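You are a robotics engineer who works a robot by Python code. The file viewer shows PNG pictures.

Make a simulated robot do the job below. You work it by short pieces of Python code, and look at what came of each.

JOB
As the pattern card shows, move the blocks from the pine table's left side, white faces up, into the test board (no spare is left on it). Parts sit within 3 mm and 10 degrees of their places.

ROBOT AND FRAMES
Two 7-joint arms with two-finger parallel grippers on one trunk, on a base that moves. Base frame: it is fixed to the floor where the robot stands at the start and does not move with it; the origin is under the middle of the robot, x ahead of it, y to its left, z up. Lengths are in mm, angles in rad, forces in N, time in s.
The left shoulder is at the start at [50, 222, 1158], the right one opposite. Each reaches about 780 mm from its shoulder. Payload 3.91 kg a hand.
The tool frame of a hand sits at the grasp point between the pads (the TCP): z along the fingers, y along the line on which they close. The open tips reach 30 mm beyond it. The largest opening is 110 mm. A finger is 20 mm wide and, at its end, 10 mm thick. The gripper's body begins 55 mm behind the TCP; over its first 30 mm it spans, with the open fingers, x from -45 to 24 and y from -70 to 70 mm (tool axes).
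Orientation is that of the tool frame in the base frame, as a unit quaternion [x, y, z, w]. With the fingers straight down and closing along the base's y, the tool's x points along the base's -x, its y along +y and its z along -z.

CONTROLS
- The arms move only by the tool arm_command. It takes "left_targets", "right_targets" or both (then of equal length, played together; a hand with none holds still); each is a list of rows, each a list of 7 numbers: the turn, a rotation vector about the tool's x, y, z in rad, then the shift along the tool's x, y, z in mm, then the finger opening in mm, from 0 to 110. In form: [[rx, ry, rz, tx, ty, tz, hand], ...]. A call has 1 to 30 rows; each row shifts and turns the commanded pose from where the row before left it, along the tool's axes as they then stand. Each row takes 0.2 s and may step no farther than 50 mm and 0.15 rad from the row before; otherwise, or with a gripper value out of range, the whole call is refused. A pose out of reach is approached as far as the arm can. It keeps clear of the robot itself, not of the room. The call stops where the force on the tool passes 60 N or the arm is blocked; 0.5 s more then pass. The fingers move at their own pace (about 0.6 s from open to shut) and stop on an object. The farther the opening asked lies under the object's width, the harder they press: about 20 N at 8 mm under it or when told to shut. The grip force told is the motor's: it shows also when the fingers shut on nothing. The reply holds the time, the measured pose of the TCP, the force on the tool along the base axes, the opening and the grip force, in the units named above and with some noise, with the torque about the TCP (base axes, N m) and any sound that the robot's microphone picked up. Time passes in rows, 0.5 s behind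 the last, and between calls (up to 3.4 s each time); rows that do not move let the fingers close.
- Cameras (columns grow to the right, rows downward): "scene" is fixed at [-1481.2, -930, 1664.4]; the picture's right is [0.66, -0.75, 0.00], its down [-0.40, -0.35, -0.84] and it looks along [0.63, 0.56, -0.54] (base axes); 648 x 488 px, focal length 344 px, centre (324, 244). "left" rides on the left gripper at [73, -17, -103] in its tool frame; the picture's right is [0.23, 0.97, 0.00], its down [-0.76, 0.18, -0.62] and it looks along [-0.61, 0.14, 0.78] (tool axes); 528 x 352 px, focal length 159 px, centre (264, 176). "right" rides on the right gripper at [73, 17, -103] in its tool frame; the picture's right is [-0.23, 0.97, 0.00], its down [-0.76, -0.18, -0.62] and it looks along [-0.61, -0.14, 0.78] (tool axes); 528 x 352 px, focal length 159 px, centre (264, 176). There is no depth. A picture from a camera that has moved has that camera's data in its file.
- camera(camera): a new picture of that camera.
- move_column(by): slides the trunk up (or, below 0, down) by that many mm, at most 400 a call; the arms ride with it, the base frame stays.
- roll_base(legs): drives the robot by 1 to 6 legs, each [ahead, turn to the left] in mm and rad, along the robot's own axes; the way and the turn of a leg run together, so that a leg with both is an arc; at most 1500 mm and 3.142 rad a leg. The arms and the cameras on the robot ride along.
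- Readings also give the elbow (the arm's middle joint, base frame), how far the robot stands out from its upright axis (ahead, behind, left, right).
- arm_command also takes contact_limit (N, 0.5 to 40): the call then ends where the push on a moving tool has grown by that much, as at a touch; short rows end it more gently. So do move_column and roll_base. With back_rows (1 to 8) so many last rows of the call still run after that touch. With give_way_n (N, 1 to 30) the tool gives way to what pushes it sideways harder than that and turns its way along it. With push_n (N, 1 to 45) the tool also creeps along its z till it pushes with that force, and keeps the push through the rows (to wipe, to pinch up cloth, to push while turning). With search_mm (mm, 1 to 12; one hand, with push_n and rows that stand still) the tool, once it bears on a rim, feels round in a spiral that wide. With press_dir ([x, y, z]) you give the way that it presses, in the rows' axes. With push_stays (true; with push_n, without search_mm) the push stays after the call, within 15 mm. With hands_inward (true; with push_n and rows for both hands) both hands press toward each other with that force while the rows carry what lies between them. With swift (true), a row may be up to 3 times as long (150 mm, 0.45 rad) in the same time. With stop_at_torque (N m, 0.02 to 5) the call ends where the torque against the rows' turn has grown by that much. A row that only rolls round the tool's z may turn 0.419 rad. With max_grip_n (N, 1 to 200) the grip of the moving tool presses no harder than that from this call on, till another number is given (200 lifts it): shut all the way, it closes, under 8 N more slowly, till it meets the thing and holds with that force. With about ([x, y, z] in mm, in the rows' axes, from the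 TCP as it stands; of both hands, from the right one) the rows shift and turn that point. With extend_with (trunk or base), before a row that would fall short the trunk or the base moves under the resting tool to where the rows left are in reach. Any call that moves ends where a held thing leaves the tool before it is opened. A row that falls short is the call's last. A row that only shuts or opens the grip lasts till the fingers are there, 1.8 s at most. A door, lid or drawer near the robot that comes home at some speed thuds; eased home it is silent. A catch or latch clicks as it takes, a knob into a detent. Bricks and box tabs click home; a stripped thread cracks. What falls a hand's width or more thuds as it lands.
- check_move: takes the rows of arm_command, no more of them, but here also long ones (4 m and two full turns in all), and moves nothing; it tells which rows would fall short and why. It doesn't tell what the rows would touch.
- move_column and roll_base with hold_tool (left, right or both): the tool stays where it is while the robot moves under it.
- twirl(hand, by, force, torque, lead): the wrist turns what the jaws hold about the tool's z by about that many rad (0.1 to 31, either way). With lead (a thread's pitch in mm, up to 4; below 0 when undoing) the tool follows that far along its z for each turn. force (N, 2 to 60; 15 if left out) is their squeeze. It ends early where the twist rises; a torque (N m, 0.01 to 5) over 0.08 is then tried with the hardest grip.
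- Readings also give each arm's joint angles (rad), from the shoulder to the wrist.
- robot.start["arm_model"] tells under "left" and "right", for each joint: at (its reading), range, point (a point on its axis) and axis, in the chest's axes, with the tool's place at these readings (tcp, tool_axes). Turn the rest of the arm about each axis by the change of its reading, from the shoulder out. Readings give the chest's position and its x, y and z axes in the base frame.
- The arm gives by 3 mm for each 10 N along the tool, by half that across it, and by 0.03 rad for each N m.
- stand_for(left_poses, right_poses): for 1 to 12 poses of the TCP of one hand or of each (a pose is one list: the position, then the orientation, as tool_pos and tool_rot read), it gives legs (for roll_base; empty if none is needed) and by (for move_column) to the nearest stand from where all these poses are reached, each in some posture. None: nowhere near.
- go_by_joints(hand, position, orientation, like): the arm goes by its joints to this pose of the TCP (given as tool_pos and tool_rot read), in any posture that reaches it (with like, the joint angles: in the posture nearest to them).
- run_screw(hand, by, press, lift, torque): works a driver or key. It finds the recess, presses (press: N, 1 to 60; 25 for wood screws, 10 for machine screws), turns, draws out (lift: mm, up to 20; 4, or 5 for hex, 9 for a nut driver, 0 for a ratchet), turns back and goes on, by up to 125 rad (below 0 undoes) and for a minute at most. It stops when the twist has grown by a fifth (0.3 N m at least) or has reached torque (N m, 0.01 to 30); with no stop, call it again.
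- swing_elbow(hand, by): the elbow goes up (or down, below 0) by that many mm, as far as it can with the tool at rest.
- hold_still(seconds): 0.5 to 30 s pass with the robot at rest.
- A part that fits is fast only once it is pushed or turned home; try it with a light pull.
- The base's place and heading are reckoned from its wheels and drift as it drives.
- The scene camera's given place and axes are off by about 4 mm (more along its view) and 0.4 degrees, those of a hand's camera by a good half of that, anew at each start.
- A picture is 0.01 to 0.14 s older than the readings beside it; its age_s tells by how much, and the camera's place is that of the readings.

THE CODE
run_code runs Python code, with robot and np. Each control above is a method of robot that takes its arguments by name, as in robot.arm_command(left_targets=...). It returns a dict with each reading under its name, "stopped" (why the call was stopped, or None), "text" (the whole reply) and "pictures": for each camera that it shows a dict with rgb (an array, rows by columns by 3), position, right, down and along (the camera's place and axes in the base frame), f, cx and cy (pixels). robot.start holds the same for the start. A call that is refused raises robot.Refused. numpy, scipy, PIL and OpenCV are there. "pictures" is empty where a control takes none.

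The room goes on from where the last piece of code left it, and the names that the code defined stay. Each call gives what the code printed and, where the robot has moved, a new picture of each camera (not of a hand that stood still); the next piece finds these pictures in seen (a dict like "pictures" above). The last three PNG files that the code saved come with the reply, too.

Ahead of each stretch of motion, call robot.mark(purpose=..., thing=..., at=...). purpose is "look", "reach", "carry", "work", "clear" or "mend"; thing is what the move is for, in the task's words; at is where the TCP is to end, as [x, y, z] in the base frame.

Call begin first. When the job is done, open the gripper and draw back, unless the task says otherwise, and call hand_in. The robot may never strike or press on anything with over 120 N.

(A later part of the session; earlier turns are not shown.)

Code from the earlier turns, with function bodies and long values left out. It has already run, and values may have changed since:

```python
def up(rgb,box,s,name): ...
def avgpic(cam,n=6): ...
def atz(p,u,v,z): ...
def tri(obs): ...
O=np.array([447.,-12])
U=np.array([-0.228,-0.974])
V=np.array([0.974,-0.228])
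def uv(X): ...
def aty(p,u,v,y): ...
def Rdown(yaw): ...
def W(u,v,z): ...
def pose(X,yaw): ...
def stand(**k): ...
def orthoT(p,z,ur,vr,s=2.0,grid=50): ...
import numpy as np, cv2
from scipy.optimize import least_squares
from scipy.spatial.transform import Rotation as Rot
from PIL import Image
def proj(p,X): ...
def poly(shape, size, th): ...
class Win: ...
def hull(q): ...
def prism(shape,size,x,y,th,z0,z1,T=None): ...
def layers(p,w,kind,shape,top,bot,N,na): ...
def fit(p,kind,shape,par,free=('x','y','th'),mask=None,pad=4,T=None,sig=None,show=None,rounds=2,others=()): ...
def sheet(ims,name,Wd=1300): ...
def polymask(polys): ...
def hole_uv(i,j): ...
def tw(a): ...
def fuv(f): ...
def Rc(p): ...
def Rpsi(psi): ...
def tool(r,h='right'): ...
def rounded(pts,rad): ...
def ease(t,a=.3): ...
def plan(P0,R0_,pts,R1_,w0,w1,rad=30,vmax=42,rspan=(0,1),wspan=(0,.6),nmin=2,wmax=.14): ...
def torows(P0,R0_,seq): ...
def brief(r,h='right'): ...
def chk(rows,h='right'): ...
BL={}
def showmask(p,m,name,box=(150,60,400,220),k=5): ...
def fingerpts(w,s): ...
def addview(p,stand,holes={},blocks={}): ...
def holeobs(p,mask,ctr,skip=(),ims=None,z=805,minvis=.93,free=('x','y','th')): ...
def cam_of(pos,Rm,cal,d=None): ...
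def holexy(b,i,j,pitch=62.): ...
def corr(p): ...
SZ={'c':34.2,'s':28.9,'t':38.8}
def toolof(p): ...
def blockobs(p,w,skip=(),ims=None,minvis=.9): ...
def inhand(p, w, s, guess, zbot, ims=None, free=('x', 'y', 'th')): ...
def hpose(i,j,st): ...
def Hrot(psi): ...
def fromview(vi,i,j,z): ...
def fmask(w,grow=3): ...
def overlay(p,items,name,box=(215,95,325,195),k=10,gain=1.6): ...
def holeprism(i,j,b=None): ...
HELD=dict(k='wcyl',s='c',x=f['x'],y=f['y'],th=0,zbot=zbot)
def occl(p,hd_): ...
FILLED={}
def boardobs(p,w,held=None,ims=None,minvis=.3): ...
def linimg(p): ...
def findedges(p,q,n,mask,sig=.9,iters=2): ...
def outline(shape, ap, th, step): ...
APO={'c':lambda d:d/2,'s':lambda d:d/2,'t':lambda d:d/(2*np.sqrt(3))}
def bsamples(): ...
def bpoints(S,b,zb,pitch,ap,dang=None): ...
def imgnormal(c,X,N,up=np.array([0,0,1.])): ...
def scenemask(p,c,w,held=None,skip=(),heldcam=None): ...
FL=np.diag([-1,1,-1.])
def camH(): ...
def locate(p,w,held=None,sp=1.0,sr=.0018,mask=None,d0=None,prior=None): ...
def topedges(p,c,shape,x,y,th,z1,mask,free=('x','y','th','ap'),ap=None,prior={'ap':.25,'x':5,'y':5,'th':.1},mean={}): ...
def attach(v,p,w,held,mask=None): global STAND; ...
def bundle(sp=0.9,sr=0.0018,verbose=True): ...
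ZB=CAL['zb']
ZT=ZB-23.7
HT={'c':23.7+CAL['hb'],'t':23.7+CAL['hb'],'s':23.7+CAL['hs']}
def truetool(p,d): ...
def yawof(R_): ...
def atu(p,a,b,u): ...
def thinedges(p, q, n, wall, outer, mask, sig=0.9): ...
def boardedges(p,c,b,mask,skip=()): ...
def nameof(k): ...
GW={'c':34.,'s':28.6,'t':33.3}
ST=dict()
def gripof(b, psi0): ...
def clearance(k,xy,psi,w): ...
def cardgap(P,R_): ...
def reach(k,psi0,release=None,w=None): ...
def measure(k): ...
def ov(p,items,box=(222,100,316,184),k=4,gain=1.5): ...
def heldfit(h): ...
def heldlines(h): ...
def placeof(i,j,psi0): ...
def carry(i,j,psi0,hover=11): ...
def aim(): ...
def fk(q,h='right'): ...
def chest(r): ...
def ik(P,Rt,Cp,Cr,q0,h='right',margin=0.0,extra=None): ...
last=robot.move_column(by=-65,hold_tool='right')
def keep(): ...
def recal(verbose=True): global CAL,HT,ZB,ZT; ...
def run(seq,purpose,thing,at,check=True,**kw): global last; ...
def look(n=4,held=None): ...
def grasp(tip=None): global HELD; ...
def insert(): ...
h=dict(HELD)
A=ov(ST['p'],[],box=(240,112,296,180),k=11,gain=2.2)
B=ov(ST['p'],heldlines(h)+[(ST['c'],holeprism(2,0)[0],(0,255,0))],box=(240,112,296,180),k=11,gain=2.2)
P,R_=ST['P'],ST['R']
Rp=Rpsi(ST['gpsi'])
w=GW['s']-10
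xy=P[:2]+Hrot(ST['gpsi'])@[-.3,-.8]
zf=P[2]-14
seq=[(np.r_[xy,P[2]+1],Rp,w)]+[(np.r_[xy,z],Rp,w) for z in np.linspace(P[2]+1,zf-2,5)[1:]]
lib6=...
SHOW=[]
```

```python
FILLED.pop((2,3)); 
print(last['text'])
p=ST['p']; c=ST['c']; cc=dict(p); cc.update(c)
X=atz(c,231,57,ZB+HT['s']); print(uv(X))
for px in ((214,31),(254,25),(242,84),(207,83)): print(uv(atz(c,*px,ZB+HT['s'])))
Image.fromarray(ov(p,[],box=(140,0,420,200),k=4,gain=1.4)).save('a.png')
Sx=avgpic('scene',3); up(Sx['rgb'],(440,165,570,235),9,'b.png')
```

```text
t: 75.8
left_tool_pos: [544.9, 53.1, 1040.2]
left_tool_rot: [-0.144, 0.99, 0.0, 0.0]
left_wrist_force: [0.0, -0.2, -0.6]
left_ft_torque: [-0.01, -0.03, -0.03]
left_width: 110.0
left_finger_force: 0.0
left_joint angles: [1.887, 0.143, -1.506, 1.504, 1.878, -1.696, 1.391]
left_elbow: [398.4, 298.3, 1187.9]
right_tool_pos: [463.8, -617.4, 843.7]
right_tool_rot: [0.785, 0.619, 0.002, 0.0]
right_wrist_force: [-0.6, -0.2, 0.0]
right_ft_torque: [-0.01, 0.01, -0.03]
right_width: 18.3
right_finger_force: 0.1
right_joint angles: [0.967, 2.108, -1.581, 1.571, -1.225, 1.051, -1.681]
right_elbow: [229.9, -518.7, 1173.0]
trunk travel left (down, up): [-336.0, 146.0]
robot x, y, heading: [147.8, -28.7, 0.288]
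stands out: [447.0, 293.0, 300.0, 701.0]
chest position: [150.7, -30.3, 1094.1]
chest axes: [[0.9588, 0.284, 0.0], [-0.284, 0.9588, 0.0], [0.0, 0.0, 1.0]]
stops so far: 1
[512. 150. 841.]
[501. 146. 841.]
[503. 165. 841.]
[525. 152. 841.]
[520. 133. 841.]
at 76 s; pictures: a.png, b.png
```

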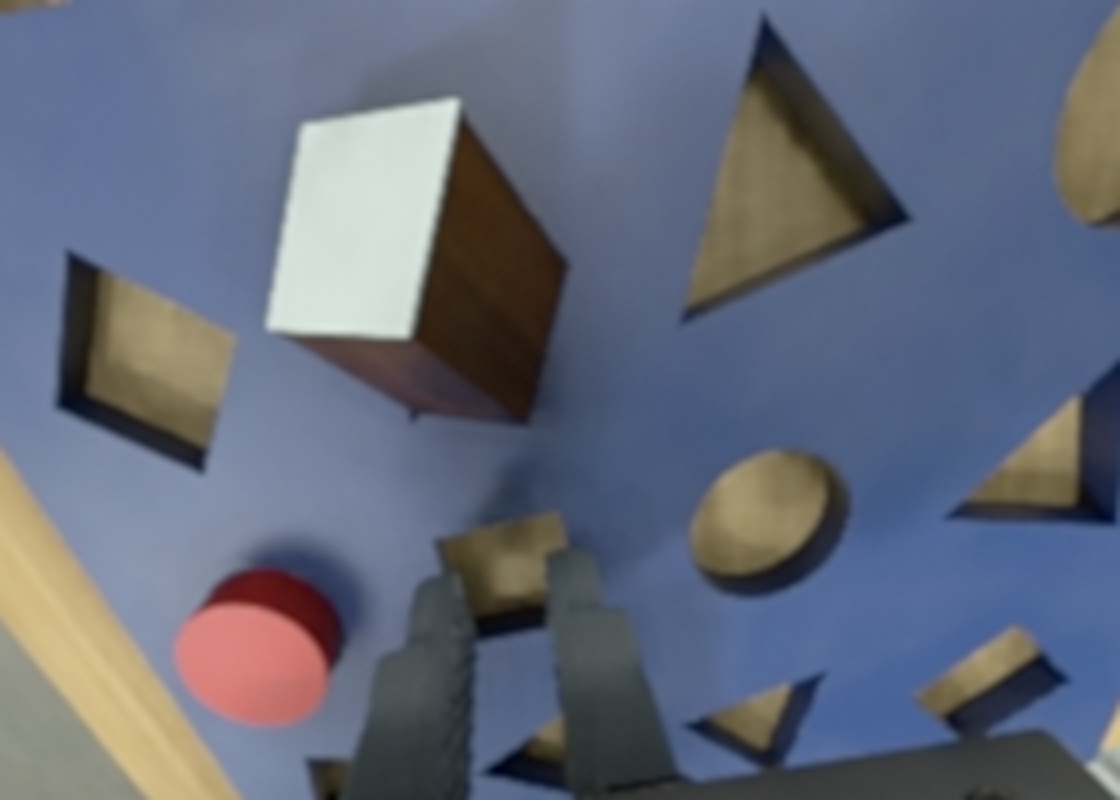

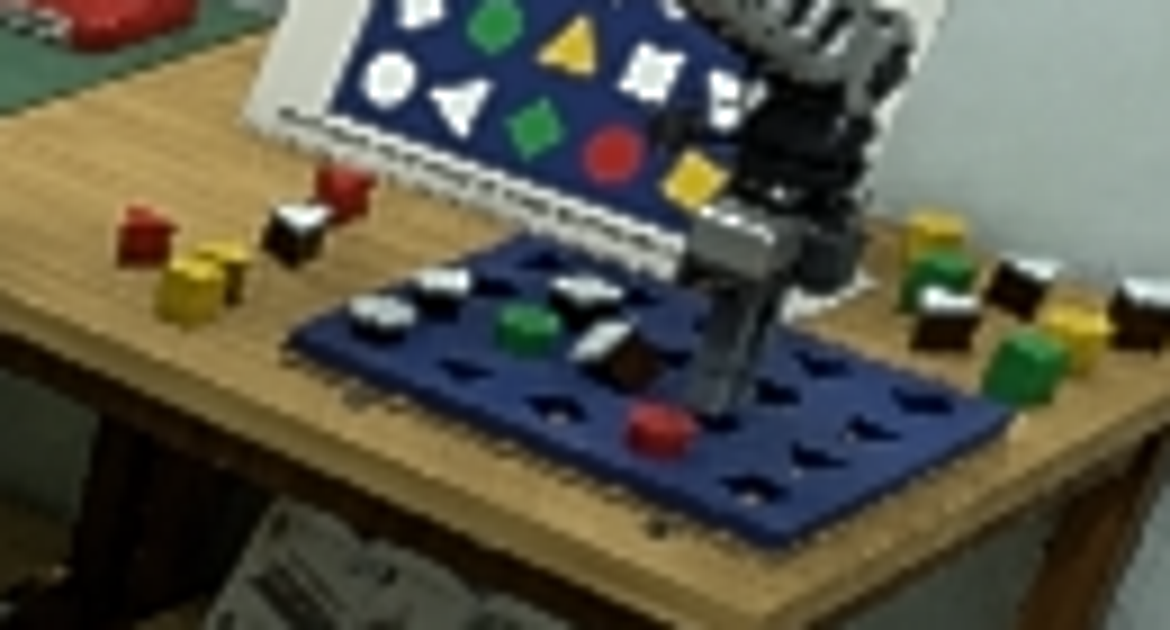

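```python
a_=14.4;Hh=37.7
obs={'A':(300,123),'B':(460,97),'C':(413,340),'D':(266,331),'b':(568,265),'c':(528,424)}
mod={'A':(-a_,-a_,Hh/2),'B':(-a_,a_,Hh/2),'C':(a_,a_,Hh/2),'D':(a_,-a_,Hh/2),'b':(-a_,a_,-Hh/2),'c':(a_,a_,-Hh/2),'d':(a_,-a_,-Hh/2),'a':(-a_,-a_,-Hh/2)}
Xm=np.array([mod[k] for k in obs]); q=np.array([obs[k] for k in obs])/4+[140,0]
best=None
for t0 in ([0,0,0],[.5,0,0],[0,-.5,0],[.4,-.4,0]):
    R0b=Rot.from_euler('z',tw(0))
    f=lambda x:(proj(c,(R0b*Rot.from_rotvec(x[:3])).apply(Xm)+x[3:])-q).ravel()
    s=least_squares(f,np.r_[t0,W(520,155,820)],x_scale=[.02]*3+[1]*3)
    if best is None or s.cost<best.cost: best=s
x=best.x; Rb=R0b*Rot.from_rotvec(x[:3]); Pb=x[3:]
print(np.round(best.fun,2),uv(Pb),np.round(np.sqrt(np.diag(np.linalg.inv(best.jac.T@best.jac)))*.4,2))
Tuv=np.array([[*U,0],[*V,0],[0,0,1]]); print('axes in u,v,z (columns)\n',np.round(Tuv@Rb.as_matrix(),3),'tilt',np.degrees(np.arccos(Rb.as_matrix()[2,2])))
for k,m in mod.items(): X=Rb.apply(m)+Pb; print(k,np.round([(X[:2]-O)@U,(X[:2]-O)@V,X[2]-ZB],1))
print('hole',[uv(X) for X in holeprism(2,2)[0]])
tp=Rb.apply([mod[k] for k in 'ABCD'])+Pb; bt=Rb.apply([mod[k] for k in 'abcd'])+Pb
Image.fromarray(ov(p,[(c,tp,(255,0,255)),(c,bt,(0,255,255)),(c,holeprism(2,2)[0],(0,255,0))],box=(180,10,310,125),k=8,gain=1.6)).save('a.png')
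```

```text
[-0.35 -0.1  -0.01  0.67  0.03 -0.49  0.09 -0.28  0.   -0.68  0.32  0.87] [523. 154. 818.] [0.01 0.01 0.01 0.12 0.1  0.51]
axes in u,v,z (columns)
 [[ 0.786  0.159 -0.598]
 [-0.428  0.838 -0.34 ]
 [ 0.446  0.523  0.726]] tilt 43.42942023012766
A [497.7 141.5  14.2]
B [502.3 165.6  29.3]
C [524.9 153.3  42.1]
D [520.3 129.2  27.1]
b [524.8 178.4   1.9]
c [547.4 166.1  14.7]
d [542.9 142.   -0.3]
a [520.2 154.3 -13.2]
hole [array([545., 142., 804.]), array([524., 179., 804.]), array([503., 143., 804.])]
at 76 s; pictures: a.png
```

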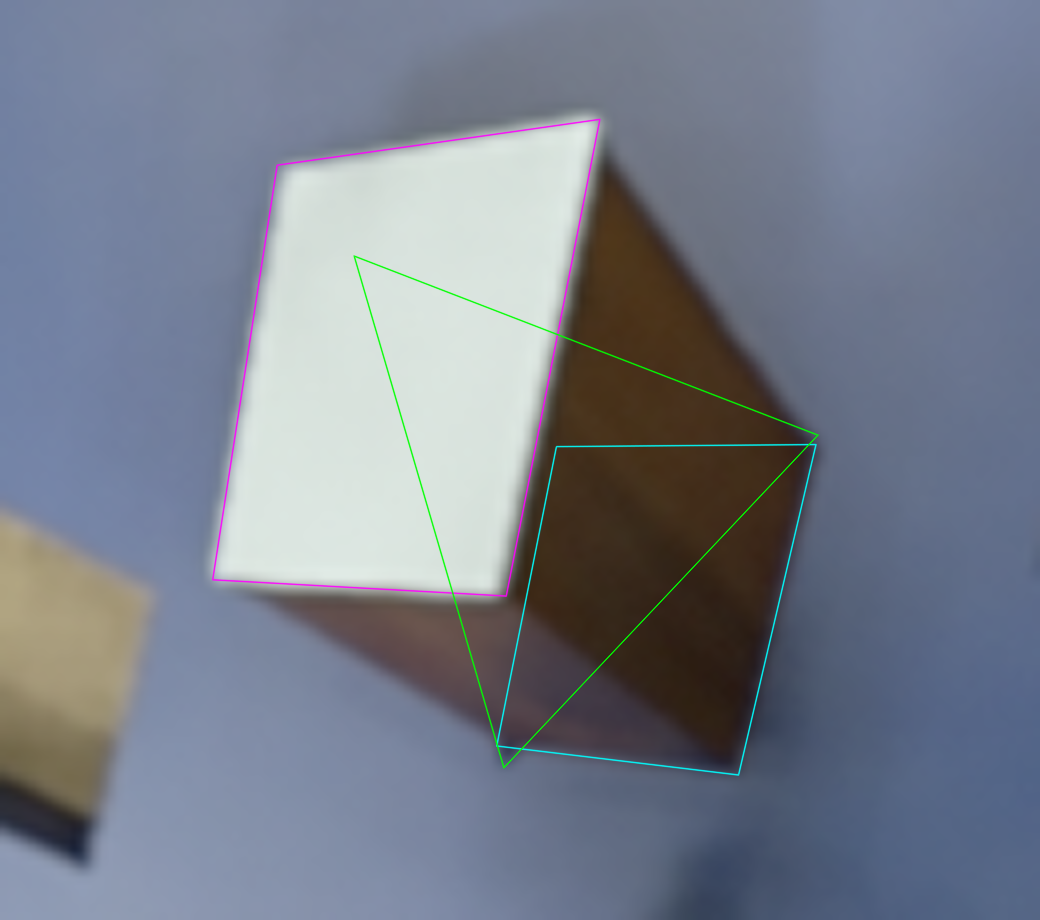

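```python
lib6=lib6.replace("    return last\n","    if last['stopped'] and not ('contact_limit' in kw and 'as much as was asked' in last['stopped']): raise Exception('stopped: '+last['stopped'])\n    return last\n"); exec(lib6)
BL['wsq3'].update(gone=True)
Hb=Rb.as_matrix(); Rg=Rot.from_matrix(Hb@FL); top=Pb+Hb[:,2]*Hh/2
pre=top+Hb[:,2]*(22+30)+Hb[:,0]*2
P,R_=ST['P'],ST['R']
seq=plan(P,R_,[P+[0,0,62],pre+[8,4,38],pre],Rg,18.3,42,rad=30,vmax=26,rspan=(.15,.95),wspan=(.25,.7))
def lowest(P,R_,w):
    B=np.array([(x,y,z) for x in(-45,24) for y in(-70,70) for z in(-55,-85)]+[(x,y,-103) for x in(60,95) for y in(-10,45)],float)
    F=np.array([(x,s*(w/2+y),30) for x in(-10,10) for s in(-1,1) for y in(0,10)])
    Q=R_.apply(B)+P; G=R_.apply(F)+P; return round(Q[:,2].min()-ZB),uv(Q[Q[:,2].argmin()])[:2].tolist(),round(G[:,2].min()-ZB,1),uv(G[G[:,2].argmin()])[:2].tolist()
for s in seq: print(lowest(*s))
print('at grasp',lowest(pre-Hb[:,2]*32,Rg,36))
run(seq,'mend','white square block',pre-Hb[:,2]*32)
look(6)
c=ST['c']; p=ST['p']
tp=Rb.apply([mod[k] for k in 'ABCD'])+Pb; bt=Rb.apply([mod[k] for k in 'abcd'])+Pb
Image.fromarray(ov(p,[(c,tp,(255,0,255)),(c,bt,(0,255,255))],box=(215,95,325,185),k=9,gain=1.4)).save('a.png')
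```

```text
(98, [630.0, 83.0], np.float64(13.0), [595.0, 134.0])
(109, [630.0, 83.0], np.float64(24.1), [595.0, 135.0])
(124, [557.0, 82.0], np.float64(41.6), [576.0, 135.0])
(139, [542.0, 79.0], np.float64(61.5), [570.0, 134.0])
(138, [513.0, 75.0], np.float64(67.1), [549.0, 131.0])
(130, [483.0, 71.0], np.float64(65.7), [527.0, 127.0])
(121, [454.0, 68.0], np.float64(64.3), [505.0, 124.0])
(106, [427.0, 64.0], np.float64(56.5), [486.0, 120.0])
(80, [419.0, 63.0], np.float64(39.1), [483.0, 118.0])
(64, [418.0, 62.0], np.float64(28.0), [486.0, 118.0])
(59, [419.0, 62.0], np.float64(24.4), [487.0, 117.0])
at grasp (36, [438.0, 73.0], np.float64(2.7), [507.0, 131.0])
t 78.5 uvz [481.5 129.1 869.6] psi -118.4 tilt [34.18 19.34] w 42.4 grip 0.1 F [1.2, -0.6, -0.5] q [ 0.7   2.13 -1.43  2.43 -2.49  1.28  0.07] elbow [ 525.  -77. 1205.] stopped None
  seen - commanded [-0.9  0.   0.1] 289
at 78 s; pictures: scene, right, a.png
```

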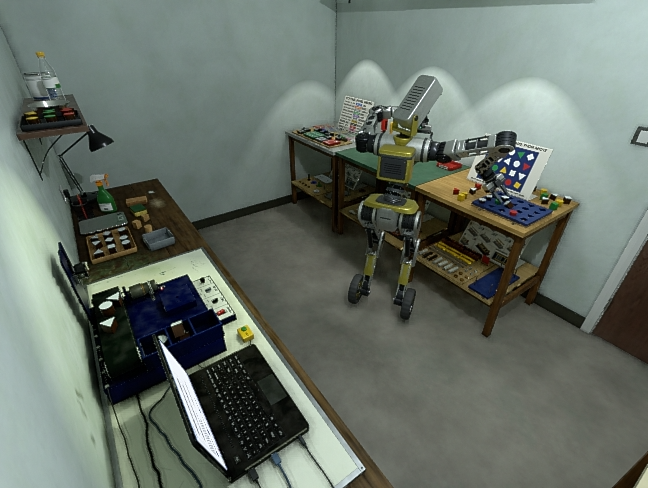

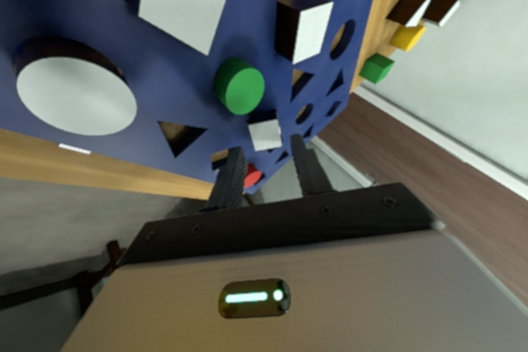

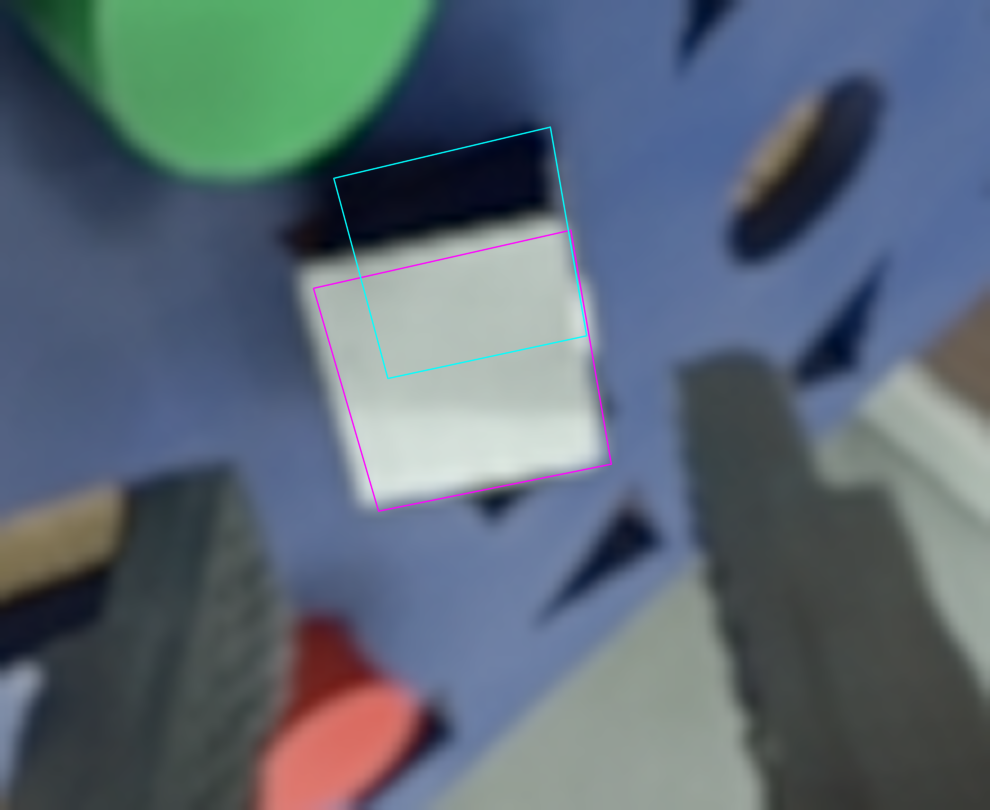

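```python
obs2={'A':(299,266),'B':(560,213),'C':(604,454),'D':(365,504)}
X2=np.array([mod[k] for k in obs2]); q2=np.array([obs2[k] for k in obs2])/9+[215,95]
def f(x):
    Rr=R0b*Rot.from_rotvec(x[:3]); sc=np.array([1+x[6],1+x[6],1])
    return np.r_[(proj(cc,Rr.apply(Xm*sc)+x[3:6])-q).ravel(),(proj(c,Rr.apply(X2*sc)+x[3:6])-q2).ravel(),x[6]/.04]
s=least_squares(f,np.r_[best.x,0],x_scale=[.02]*3+[1]*3+[.01]); x=s.x; print(np.round(s.fun,2),np.round(x-np.r_[best.x,0],3))
Rb=R0b*Rot.from_rotvec(x[:3]); Pb=x[3:6]; Hb=Rb.as_matrix(); top=Pb+Hb[:,2]*Hh/2
for k,m in mod.items(): X=Rb.apply(m)+Pb; print(k,np.round([(X[:2]-O)@U,(X[:2]-O)@V,X[2]-ZB],1))
Rg=Rot.from_matrix(Hb@FL); P,R_=ST['P'],ST['R']
g=top+Hb[:,2]*(30-10.5)+Hb[:,0]*2.5+Hb[:,1]*1.0; mid=g+Hb[:,2]*18
print(np.round(R_.inv().apply(g-P),1),np.round(np.degrees((R_.inv()*Rg).as_rotvec()),1),lowest(g,Rg,37))
```

```text
[ 0.1  -0.07  0.4   0.55  0.1  -0.67  0.18 -0.39  0.03 -0.87  0.11  0.91 -0.26  0.98 -0.2   0.33 -0.38  0.26 -0.09 -0.06  0.56] [ 0.004 -0.009 -0.002 -0.249 -0.028 -2.134  0.022]
A [497.7 141.3  11.8]
B [502.3 165.4  27. ]
C [524.8 153.   40. ]
D [520.2 128.9  24.8]
b [525.1 178.2  -0.2]
c [547.6 165.8  12.9]
d [543.  141.7  -2.3]
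a [520.5 154.2 -15.3]
[ 1.1  0.2 34.3] [-0.3 -0.6  0.3] (33, [439.0, 73.0], np.float64(0.5), [507.0, 131.0])
at 78 s; pictures: none, as the robot has not moved
```

```python
top2=top+[0,0,.7]
g=top2+Hb[:,2]*(30-9.5)+Hb[:,0]*3.0+Hb[:,1]*.8; mid=g+Hb[:,2]*18; print(lowest(g,Rg,37))
seq=plan(P,R_,[mid,g],Rg,42,37,rad=6,vmax=9,rspan=(0,.5),wspan=(0,.4))
run(seq,'mend','white square block',g,contact_limit=3)
look(4); c=ST['c']; p=ST['p']; print(ST['P']-g)
tp=Rb.apply([mod[k] for k in 'ABCD'])+Pb; bt=Rb.apply([mod[k] for k in 'abcd'])+Pb
SHOW=[ov(p,[(c,tp,(255,0,255)),(c,bt,(0,255,255))],box=(225,105,315,185),k=6,gain=1.4)]
if not last['stopped']:
    run([(ST['P'],ST['R'],18)],'mend','white square block',g)
    look(4); SHOW.append(ov(ST['p'],[],box=(225,105,315,185),k=6,gain=1.4))
sheet(SHOW,'a.png')
```

```text
(35, [438.0, 73.0], np.float64(2.0), [507.0, 130.0])
t 80.3 uvz [501.8 140.2 846.9] psi -119.1 tilt [34.58 19.18] w 37.2 grip 0.1 F [0.2, 0.3, -0.2] q [ 0.68  2.07 -1.49  2.32 -2.56  1.22  0.1 ] elbow [ 527.  -61. 1194.] stopped None
  seen - commanded [-0.9 -0.5 -0.7] 250
[ 0.08721005 -0.4832407  -0.73845518]
t 80.8 uvz [501.9 140.5 847.3] psi -119.1 tilt [34.58 19.18] w 28.1 grip 20.0 F [-0.7, 0.5, 0.0] q [ 0.68  2.07 -1.49  2.32 -2.55  1.22  0.1 ] elbow [ 527.  -61. 1194.] stopped None
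  seen - commanded [-0.6 -0.6 -0.3] 268
at 81 s; pictures: scene, right, a.png
```

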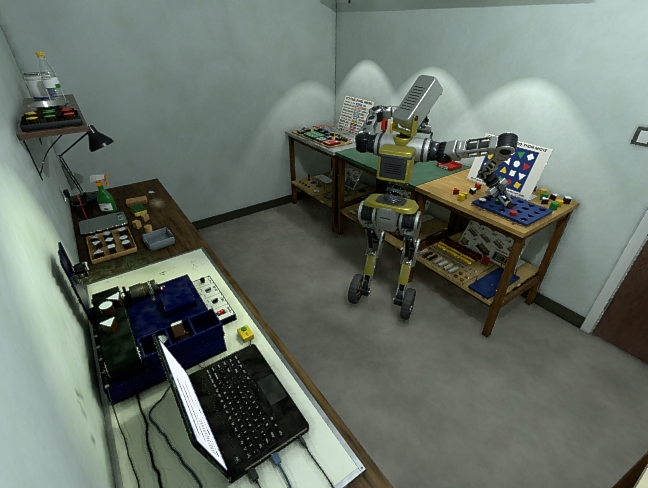

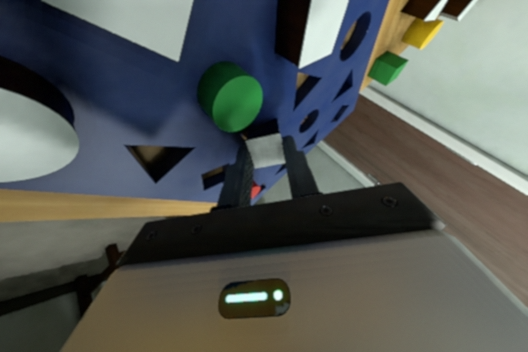

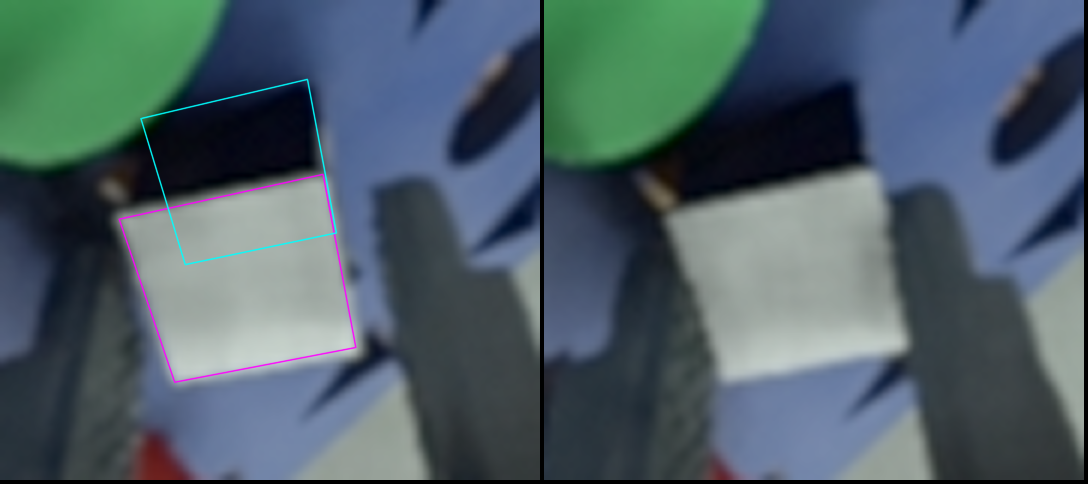

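```python
HELD=dict(k='wsq3',s='s',x=-3,y=.3,y0=.3,th=0,th0=0,zbot=58.2); heldfit(HELD)
xy,psi=placeof(2,3,-90); P,R_=ST['P'],ST['R']; tgt=np.r_[xy,ZB+13+HELD['zbot']]
seq=plan(P,R_,[P+[0,0,52],np.r_[xy,P[2]+56],tgt],Rpsi(psi),18,18,rad=24,vmax=26,rspan=(.2,.9),wmax=.11)
print([round(min((R.apply([(a+3,b,58.2) for a in(-14.4,14.4) for b in(-14.4,14.4)])+p_)[:,2])-ZB) for p_,R,_ in seq])
run(seq,'mend','white square block',tgt-[0,0,27]); ST.update(hole=(2,3),psi=psi,thing='white square block')
SHOW=[]
try: aim()
finally:
    A=ov(ST['p'],[],box=(240,112,296,180),k=10,gain=2.0); B=ov(ST['p'],heldlines(HELD)+[(ST['c'],holeprism(2,3)[0],(0,255,0))],box=(240,112,296,180),k=10,gain=2.0)
    Image.fromarray(np.concatenate([A,B],1)).save('a.png')
```

```text
held [-3.07  0.3  -0.12 14.78 32.    0.1 ] 0.058 0.35
[-13, -7, 2, 14, 26, 33, 34, 34, 36, 35, 28, 20, 15, 13]
t 83.9 uvz [588.3 154.8 875.1] psi -90.5 tilt [ 0.5  -0.11] w 28.0 grip 19.6 F [0.0, -1.3, -0.6] q [ 0.82  2.16 -1.46  1.58 -1.14  1.07 -1.7 ] elbow [ 532.  -96. 1200.] stopped None
  seen - commanded [ 0.2  0.4 -1. ] 395
held [-3.03  0.3   0.   14.83 32.    0.09] 0.057 0.35
aim: need [ 1.1  -0.56] dpsi -0.17 height 12.4 edges (395, 0.14, array([0.15, 0.13, 0.06])) d [ 0.7 -0.4 -0.9]
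at 84 s; pictures: scene, right, a.png
```

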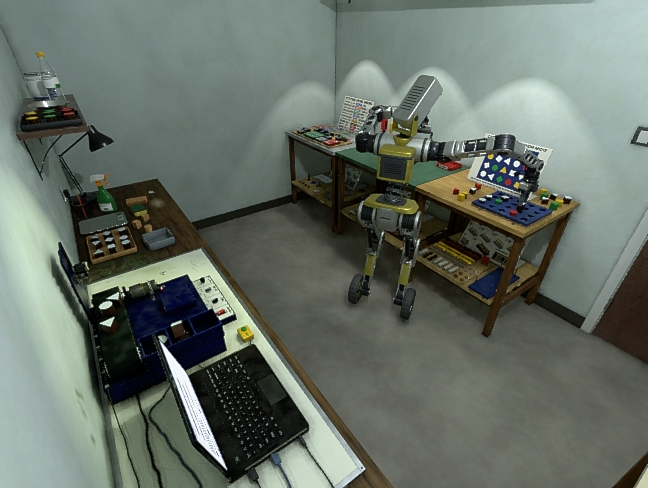

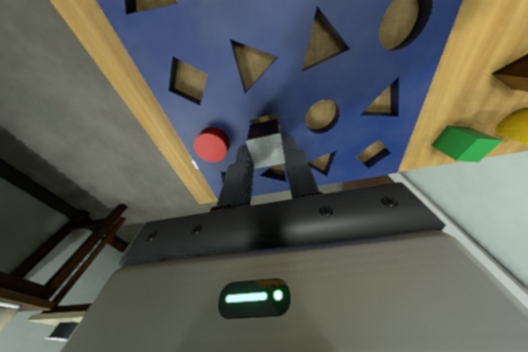

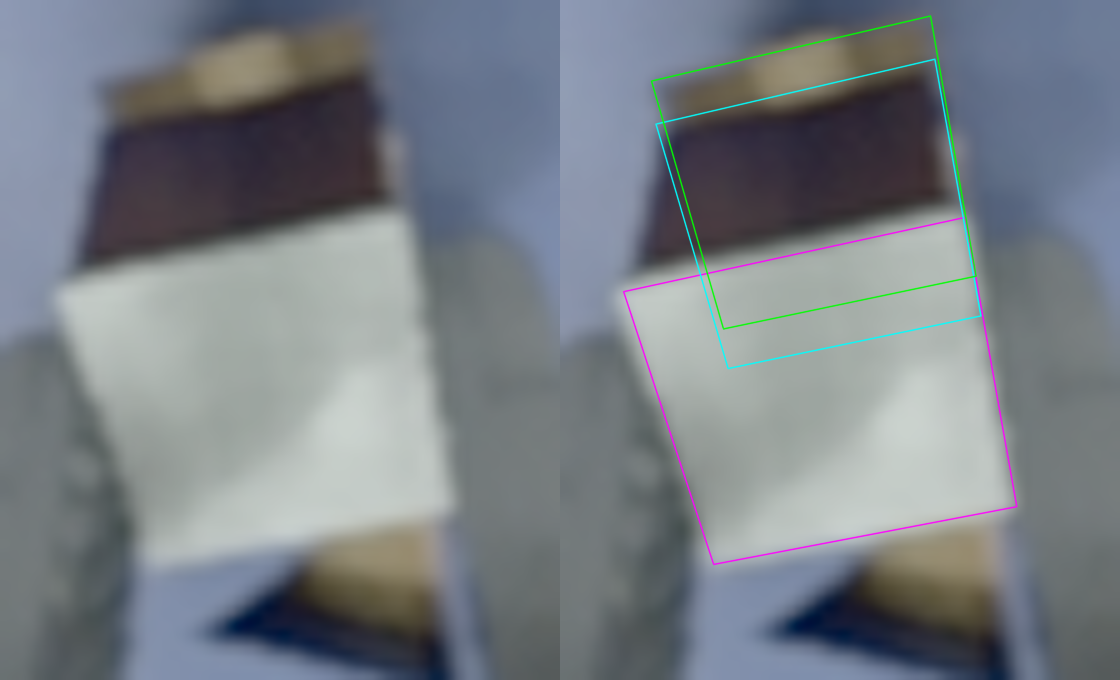

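```python
def bottomedge(h):
    s=h['s']; a,t,dc=outline(s,APO[s](SZ[s]),h['th'],1.5); ap=APO[s](SZ[s])
    X=np.c_[h['x']+ap*np.cos(a)-t*np.sin(a),h['y']+ap*np.sin(a)+t*np.cos(a),0*a-h['zbot']]; N=np.c_[np.cos(a),np.sin(a),0*a]
    k=(N[:,0]<-.7)&(dc>2.5); q,n,sc,sn=imgnormal(camH(),X[k],N[k]); off,ok,con,res=findedges(ST['p'],q,n,fmask(ST['w']))
    return (round(float(np.median(off[ok]/sn[ok])),2),int(ok.sum())) if ok.any() else None
print('bottom edge, outward mm',bottomedge(HELD))
SHOW=[]
try: keep(); insert()
finally: sheet(SHOW,'a.png')
```

```text
bottom edge, outward mm (-0.25, 13)
t 86.0 uvz [589.8 153.8 848.7] psi -91.0 tilt [-0.02  0.16] w 28.0 grip 19.5 F [0.3, 0.1, 1.3] q [ 0.83  2.12 -1.53  1.57 -1.14  0.99 -1.71] elbow [ 533.  -87. 1187.] stopped stopped in row 6 (right hand): the force on the tool changed by as much as was asked; the commanded pose now lies on the row's line, as far along as the tool got
end - goal [ 0.   0.4 -0.5]
at 86 s; pictures: scene, right, a.png
```

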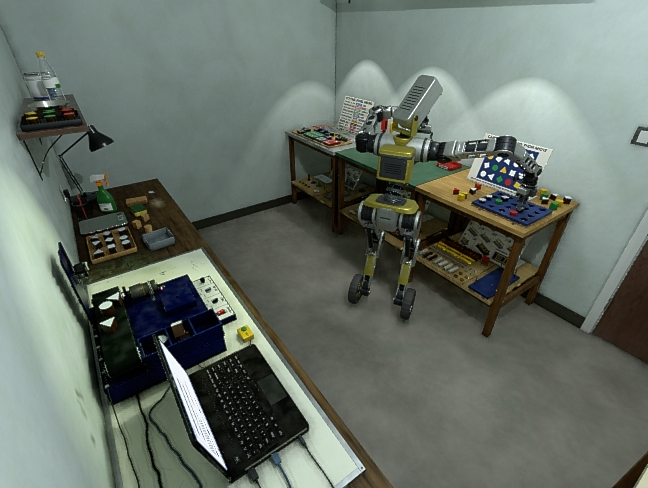

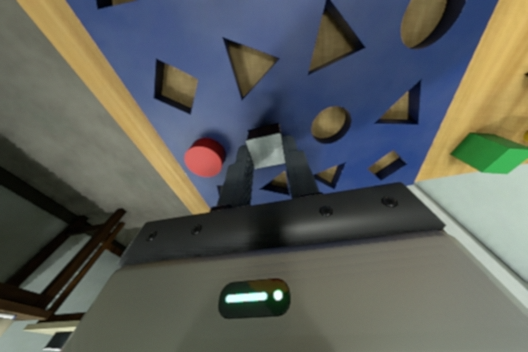

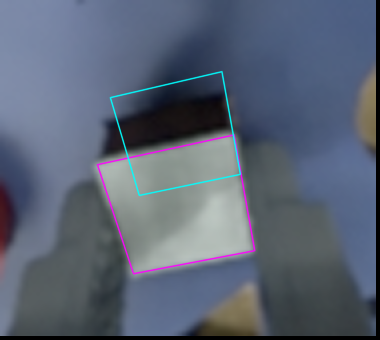

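```python
TIP={'c':18,'t':18,'s':19.5}
SHOW=[]
try:
    run([(ST['P'],ST['R'],GW['s']+12)],'clear','white square block',ST['P']+[0,0,65])
    last=robot.move_column(by=65); brief(last); ST['cmd']=None; look()
    def reach(k,psi0,release=None,w=None):
        b=BL[k]; s=b['shape']; xy,psi=gripof(b,psi0); w=w or GW[s]+17; P,R_=ST['P'],ST['R']
        tgt=np.r_[xy,ZT+HT[s]+30+24]; zc=ZB-14+HT['s']+30+32; seq=[]; w0=ST['w']
        print('reach',k,'psi',round(psi,1),'near',clearance(k,xy,psi,w))
        if release: w0=GW[release]+12; seq=[(P,R_,w0)]
        pts=([np.r_[P[:2],zc]] if P[2]<zc-8 else [])+[np.r_[xy,zc],tgt]
        seq+=plan(P,R_,pts,Rpsi(psi),w0,w,rad=24,vmax=42,rspan=(.2 if release else 0,.95),wspan=(.25,.7))
        g=min(cardgap(a,b_) for a,b_,_ in seq+[(np.r_[xy,ZT+TIP[s]+30],Rpsi(psi),0)]); print('card gap',round(g))
        if g<8: raise Exception('card')
        run(seq,'reach',nameof(k),np.r_[xy,ZT+TIP[s]+30]); ST.update(k=k,psi=psi,wopen=w,thing=nameof(k))
    reach('wtri',-112); grasp(); print(bottomedge(HELD))
finally: sheet(SHOW,'a.png')
```

```text
t 86.6 uvz [590.  153.8 848.8] psi -91.0 tilt [-0.14 -0.18] w 41.0 grip 0.0 F [-0.3, 0.7, 0.0] q [ 0.83  2.11 -1.53  1.56 -1.13  1.   -1.71] elbow [ 534.  -85. 1187.] stopped None
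t 88.0 uvz [588.9 154.4 911.7] psi -91.0 tilt [-0.14 -0.18] w 41.0 grip 0.2 F [0.4, -0.3, -0.4] q [ 0.83  2.11 -1.53  1.56 -1.13  1.   -1.71] elbow [ 536.  -85. 1253.] stopped None
reach wtri psi -112.4 near {}
card gap 125
t 90.8 uvz [273.8 205.  869.8] psi -112.1 tilt [0.19 0.31] w 50.9 grip 0.2 F [-0.5, -0.5, -0.1] q [ 0.61  1.52 -0.93  2.   -1.75  1.3  -0.18] elbow [ 498.   42. 1137.] stopped None
  seen - commanded [-1.6  0.3  2.6] 45
measure wtri area [ 0.42 -0.23 -0.1   3.85] edge [ 0.28 -0.33 -0.07 11.47 60.    0.06]
shift [ 1.9 -0.6] psi -112.5
t 92.8 uvz [272.3 207.6 830.2] psi -112.6 tilt [-0.26 -0.22] w 33.0 grip 20.4 F [0.6, -0.6, -0.2] q [ 0.56  1.45 -0.97  1.92 -1.82  1.23 -0.18] elbow [ 491.   48. 1120.] stopped None
  seen - commanded [-1.2  0.1  1.1] 14
zbot 47.6
held [ 0.26 -5.51 -0.1  11.53 42.    0.13] 0.057 0.388
(0.52, 19)
at 93 s; pictures: scene, right, left, a.png
```

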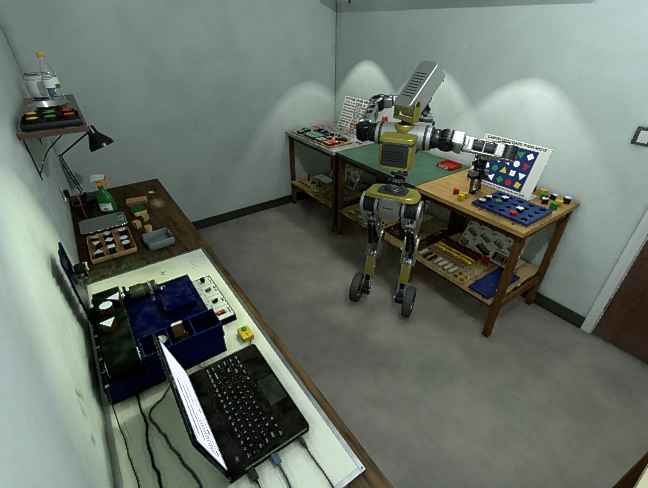

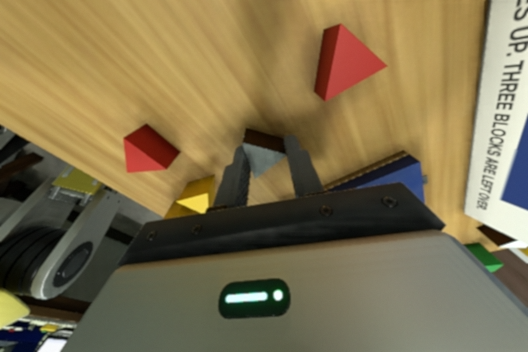

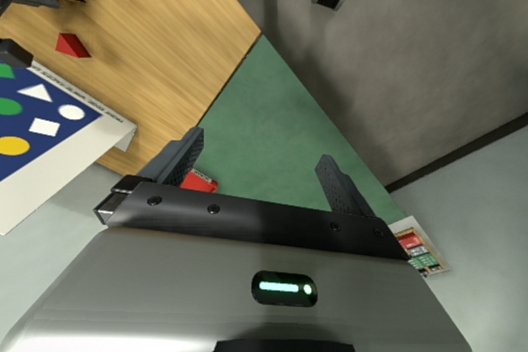

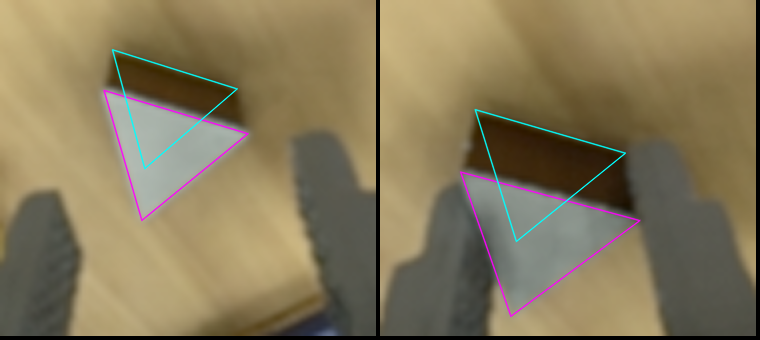

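```python
SHOW=[]
try:
    carry(0,0,-70,hover=9); aim(); print(bottomedge(HELD)); keep(); insert()
finally: sheet(SHOW,'a.png')
```

```text
carry to (0, 0) psi -70.5
card gap 47
t 95.2 uvz [400.9 286.9 861.7] psi -70.7 tilt [0.08 0.61] w 33.0 grip 20.0 F [0.4, -0.1, 0.4] q [ 0.57  1.57 -0.92  1.52 -1.56  1.21 -1.44] elbow [ 503.   36. 1149.] stopped None
  seen - commanded [-1.6  0.6  2.6] 214
held [ 0.25 -5.47 -0.23 11.56 42.    0.17] 0.059 0.395
aim: need [0.52 0.22] dpsi 0.36 height 10.5 edges (214, 0.14, array([0.18, 0.2 , 0.21])) d [1.3 0.  0.5]
(0.1, 7)
t 97.2 uvz [399.4 285.5 837.3] psi -70.2 tilt [-0.1   0.05] w 33.0 grip 19.9 F [0.2, 0.9, 0.9] q [ 0.54  1.52 -0.94  1.47 -1.57  1.17 -1.46] elbow [ 498.   37. 1139.] stopped stopped in row 6 (right hand): the force on the tool changed by as much as was asked; the commanded pose now lies on the row's line, as far along as the tool got
end - goal [ 1.   0.4 -0.2]
at 97 s; pictures: scene, right, a.png
```

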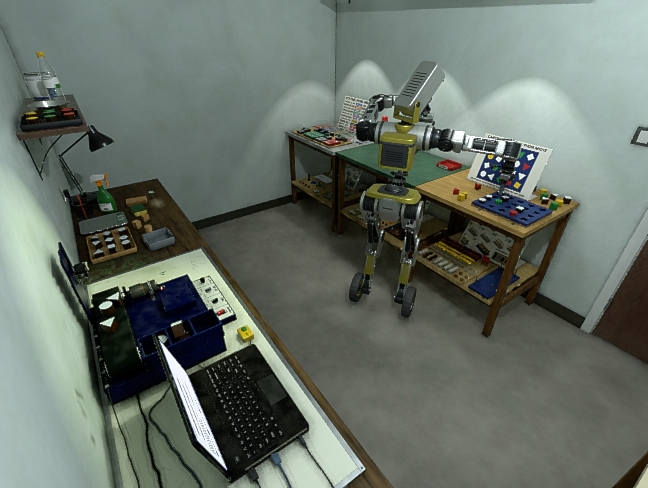

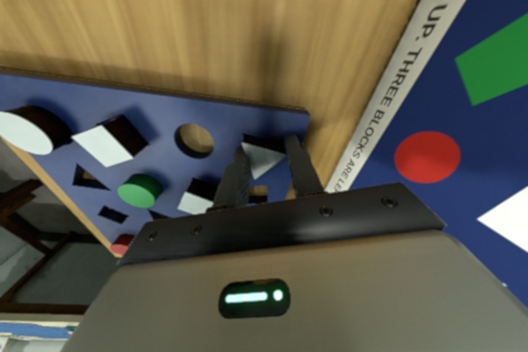

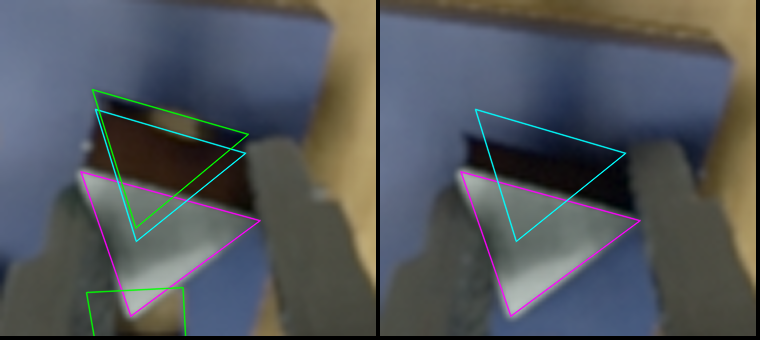

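```python
for k in ('ytri','ysq','rtri','rtri2'):
    for ps in (-150,-90,-30):
        xy,psi=gripof(BL[k],ps); print(k,round(psi),clearance(k,xy,psi,GW[BL[k]['shape']]+15),uv(np.r_[xy,0]))
SHOW=[]
try:
    reach('ytri',-17,release='t',w=48); grasp(); carry(2,2,-30,hover=9); aim(); print(bottomedge(HELD)); keep(); insert()
finally:
    if SHOW: sheet(SHOW,'a.png')
```

```text
ytri -137 {'ysq': 12.7} [273. 105.   0.]
ytri -77 {'ysq': 1.4} [275. 114.   0.]
ytri -17 {} [282. 107.   0.]
ysq -186 {} [287.  61.   0.]
ysq -96 {'ytri': 3.9} [287.  61.   0.]
ysq -6 {} [287.  61.   0.]
rtri -150 {} [214. 115.   0.]
rtri -90 {} [209. 106.   0.]
rtri -30 {} [204. 115.   0.]
rtri2 -122 {} [251. 289.   0.]
rtri2 -62 {} [251. 279.   0.]
rtri2 -2 {} [242. 285.   0.]
reach ytri psi -16.9 near {}
card gap 47
t 100.5 uvz [282.5 105.7 867.1] psi -16.8 tilt [-0.24 -0.22] w 47.9 grip 0.0 F [-0.8, -0.3, 0.0] q [ 0.45  1.76 -1.    2.36 -1.84  1.07 -1.61] elbow [ 511.   10. 1199.] stopped None
  seen - commanded [-1.3  0.4  0.1] 93
measure ytri area [ 0.66 -0.12  0.52  5.35] edge [ 0.49 -0.37  0.49 11.49 53.    0.46]
shift [ 1.9 -0.8] psi -16.4
t 102.2 uvz [283.5 108.  828.4] psi -16.5 tilt [-0.24 -0.22] w 33.0 grip 20.0 F [-0.4, 1.3, 0.6] q [ 0.39  1.67 -1.05  2.29 -1.96  1.02 -1.58] elbow [ 507.   22. 1173.] stopped None
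  seen - commanded [-1.8  0.4 -0.3] 74
zbot 47.8
held [ 0.33  5.55  0.59 11.5  41.    0.27] 0.063 0.387
carry to (2, 2) psi -31.2
card gap 180
t 105.2 uvz [529.9 153.9 863.2] psi -31.4 tilt [0.39 0.29] w 33.0 grip 20.0 F [0.2, 0.0, -0.8] q [ 0.64  2.04 -1.49  1.74 -1.22  0.77 -2.51] elbow [ 524.  -55. 1255.] stopped None
  seen - commanded [ 0.  -0.3  1.2] 312
held [ 0.05  5.36  0.52 11.64 41.    0.38] 0.072 0.435
aim: need [-1.47 -0.64] dpsi 0.19 height 10.5 edges (312, 0.14, array([0.13, 0.13, 0.09])) d [ 0.6 -0.1  0.3]
(-0.26, 19)
t 107.2 uvz [529.  152.3 836.9] psi -30.8 tilt [-0.05 -0.34] w 33.0 grip 19.9 F [-0.7, 0.3, -0.3] q [ 0.63  1.98 -1.54  1.7  -1.22  0.72 -2.53] elbow [ 526.  -43. 1239.] stopped stopped in row 6 (right hand): the force on the tool changed by as much as was asked; the commanded pose now lies on the row's line, as far along as the tool got
end - goal [-0.6  0.  -1. ]
at 107 s; pictures: scene, right, a.png
```

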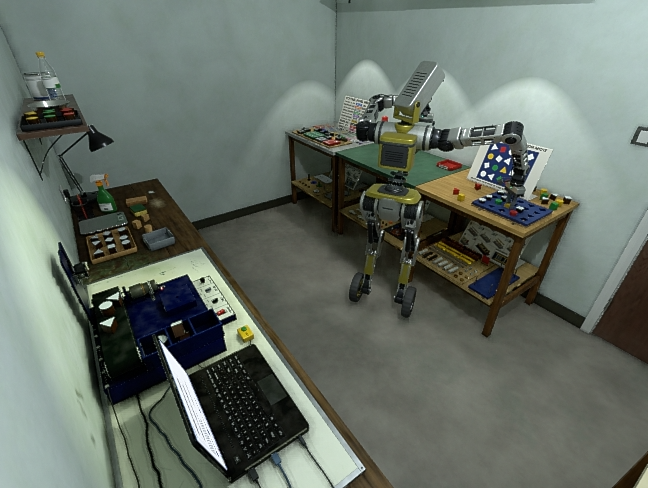

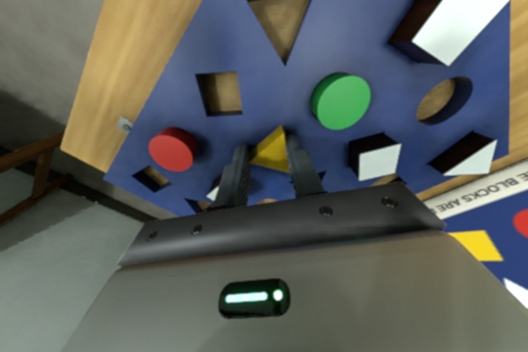

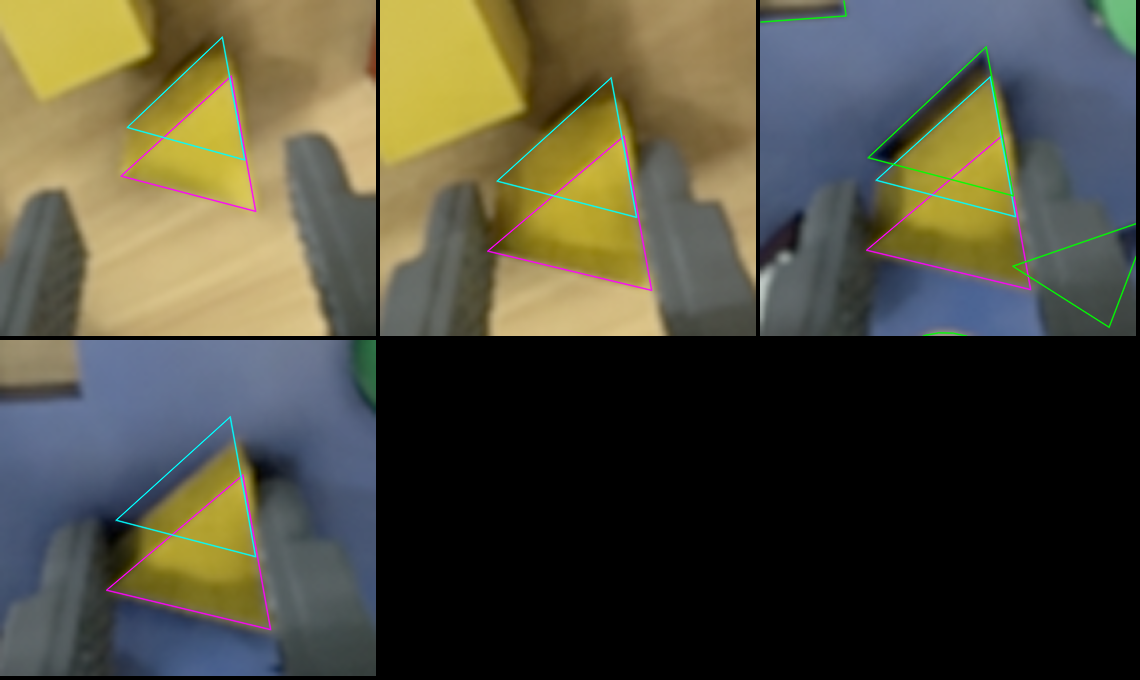

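```python
SHOW=[]
try:
    reach('ysq',-96,release='t'); grasp(); carry(3,4,-100,hover=9); aim(); print(bottomedge(HELD)); keep(); insert()
finally:
    if SHOW: sheet(SHOW,'a.png')
```

```text
reach ysq psi -96.2 near {}
card gap 180
CHECK: right hand would fall short: row 13 (row 13: joint 4 at its end (1 is at the shoulder); short by 7.0 mm and 0.035 rad; another posture of the arm reaches the last pose; with extend_with the robot looks for a place from which the rows are in reach)
Traceback (most recent call last):
  File "code53", line 4, in <module>
    reach('ysq',-96,release='t'); grasp(); carry(3,4,-100,hover=9); aim(); print(bottomedge(HELD)); keep(); insert()
    ~~~~~^^^^^^^^^^^^^^^^^^^^^^^
  File "code50", line 16, in reach
    run(seq,'reach',nameof(k),np.r_[xy,ZT+TIP[s]+30]); ST.update(k=k,psi=psi,wopen=w,thing=nameof(k))
    ~~~^^^^^^^^^^^^^^^^^^^^^^^^^^^^^^^^^^^^^^^^^^^^^^
Exception: out of reach
at 107 s; pictures: scene
```

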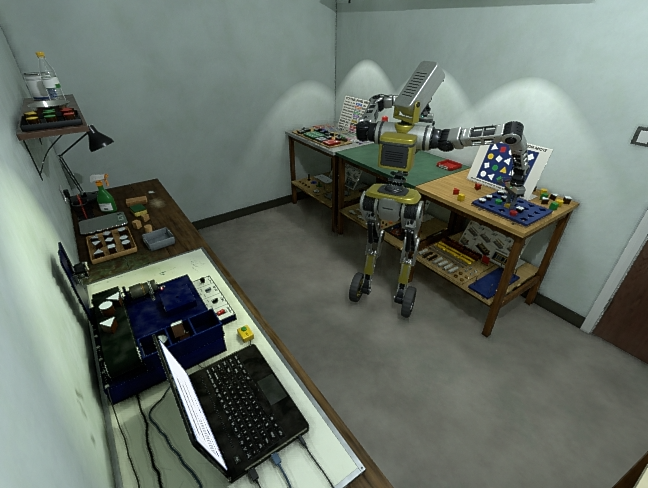

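```python
SHOW=[]
try:
    run([(ST['P'],ST['R'],GW['t']+12)],'clear','yellow triangular block',ST['P']+[0,0,62])
    last=robot.move_column(by=62); brief(last); ST['cmd']=None; look()
    reach('ysq',-96); grasp(); carry(3,4,-100,hover=9); aim(); print(bottomedge(HELD)); keep(); insert()
finally:
    if SHOW: sheet(SHOW,'a.png')
```

```text
t 107.8 uvz [529.  152.3 836.9] psi -30.8 tilt [-0.05 -0.34] w 45.2 grip 0.2 F [-0.7, -0.8, 0.2] q [ 0.63  1.98 -1.54  1.7  -1.22  0.72 -2.53] elbow [ 526.  -43. 1239.] stopped None
t 109.2 uvz [529.1 150.9 897.7] psi -30.8 tilt [-0.05 -0.34] w 45.2 grip 0.0 F [-0.4, 0.5, -0.5] q [ 0.63  1.98 -1.54  1.7  -1.21  0.72 -2.52] elbow [ 525.  -45. 1303.] stopped None
reach ysq psi -96.2 near {}
card gap 200
t 111.8 uvz [286.7  62.1 873. ] psi -96.4 tilt [-0.16 -0.01] w 45.2 grip 0.0 F [0.2, 0.5, 0.4] q [ 0.48  1.69 -1.31  2.4  -2.17  0.97 -0.02] elbow [ 512.   14. 1234.] stopped None
  seen - commanded [-1.3  1.   0.7] 129
measure ysq area [ 0.1  -0.46  0.49  4.9 ] edge [ 0.1  -0.31  0.5  14.3  59.    0.2 ]
shift [ 1.4 -1.3] psi -95.7
t 113.5 uvz [288.6  63.6 830.5] psi -95.8 tilt [0.15 0.17] w 28.1 grip 19.8 F [0.3, 0.0, 0.2] q [ 0.43  1.58 -1.35  2.29 -2.29  0.92  0.01] elbow [ 507.   26. 1208.] stopped None
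  seen - commanded [-1.8 -1.   0.3] 93
zbot 49.4
held [-2.39  0.3   0.88 14.31 30.    0.15] 0.061 0.35
carry to (3, 4) psi -101.5
card gap 240
t 117.0 uvz [650.   92.2 861.6] psi -101.4 tilt [-0.08 -0.08] w 28.1 grip 19.8 F [0.5, -0.3, 0.5] q [ 0.94  1.96 -2.06  1.33 -0.83  0.68 -1.92] elbow [ 538.  -65. 1270.] stopped None
  seen - commanded [-0.9 -1.2 -0.5] 189
held [-3.67  0.3   0.93 14.43 30.    0.2 ] 0.065 0.35
aim: need [ 1.48 -0.96] dpsi -0.2 height 8.2 edges (189, 0.15, array([0.19, 0.24, 0.12])) d [ 1.3 -0.8  0.4]
(-1.17, 11)
t 118.2 uvz [651.9  90.  855.7] psi -102.0 tilt [-0.24 -0.08] w 27.9 grip 19.7 F [-0.3, 0.0, -0.9] q [ 0.96  1.94 -2.09  1.32 -0.81  0.67 -1.93] elbow [ 540.  -59. 1265.] stopped stopped in row 3 (right hand): the force on the tool changed by as much as was asked; the commanded pose now lies on the row's line, as far along as the tool got
end - goal [-1.   0.5 16.7]
Traceback (most recent call last):
  File "code54", line 6, in <module>
    reach('ysq',-96); grasp(); carry(3,4,-100,hover=9); aim(); print(bottomedge(HELD)); keep(); insert()
                                                                                                ~~~~~~^^
Exception: not seated
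at 118 s; pictures: scene, right, left, a.png
```

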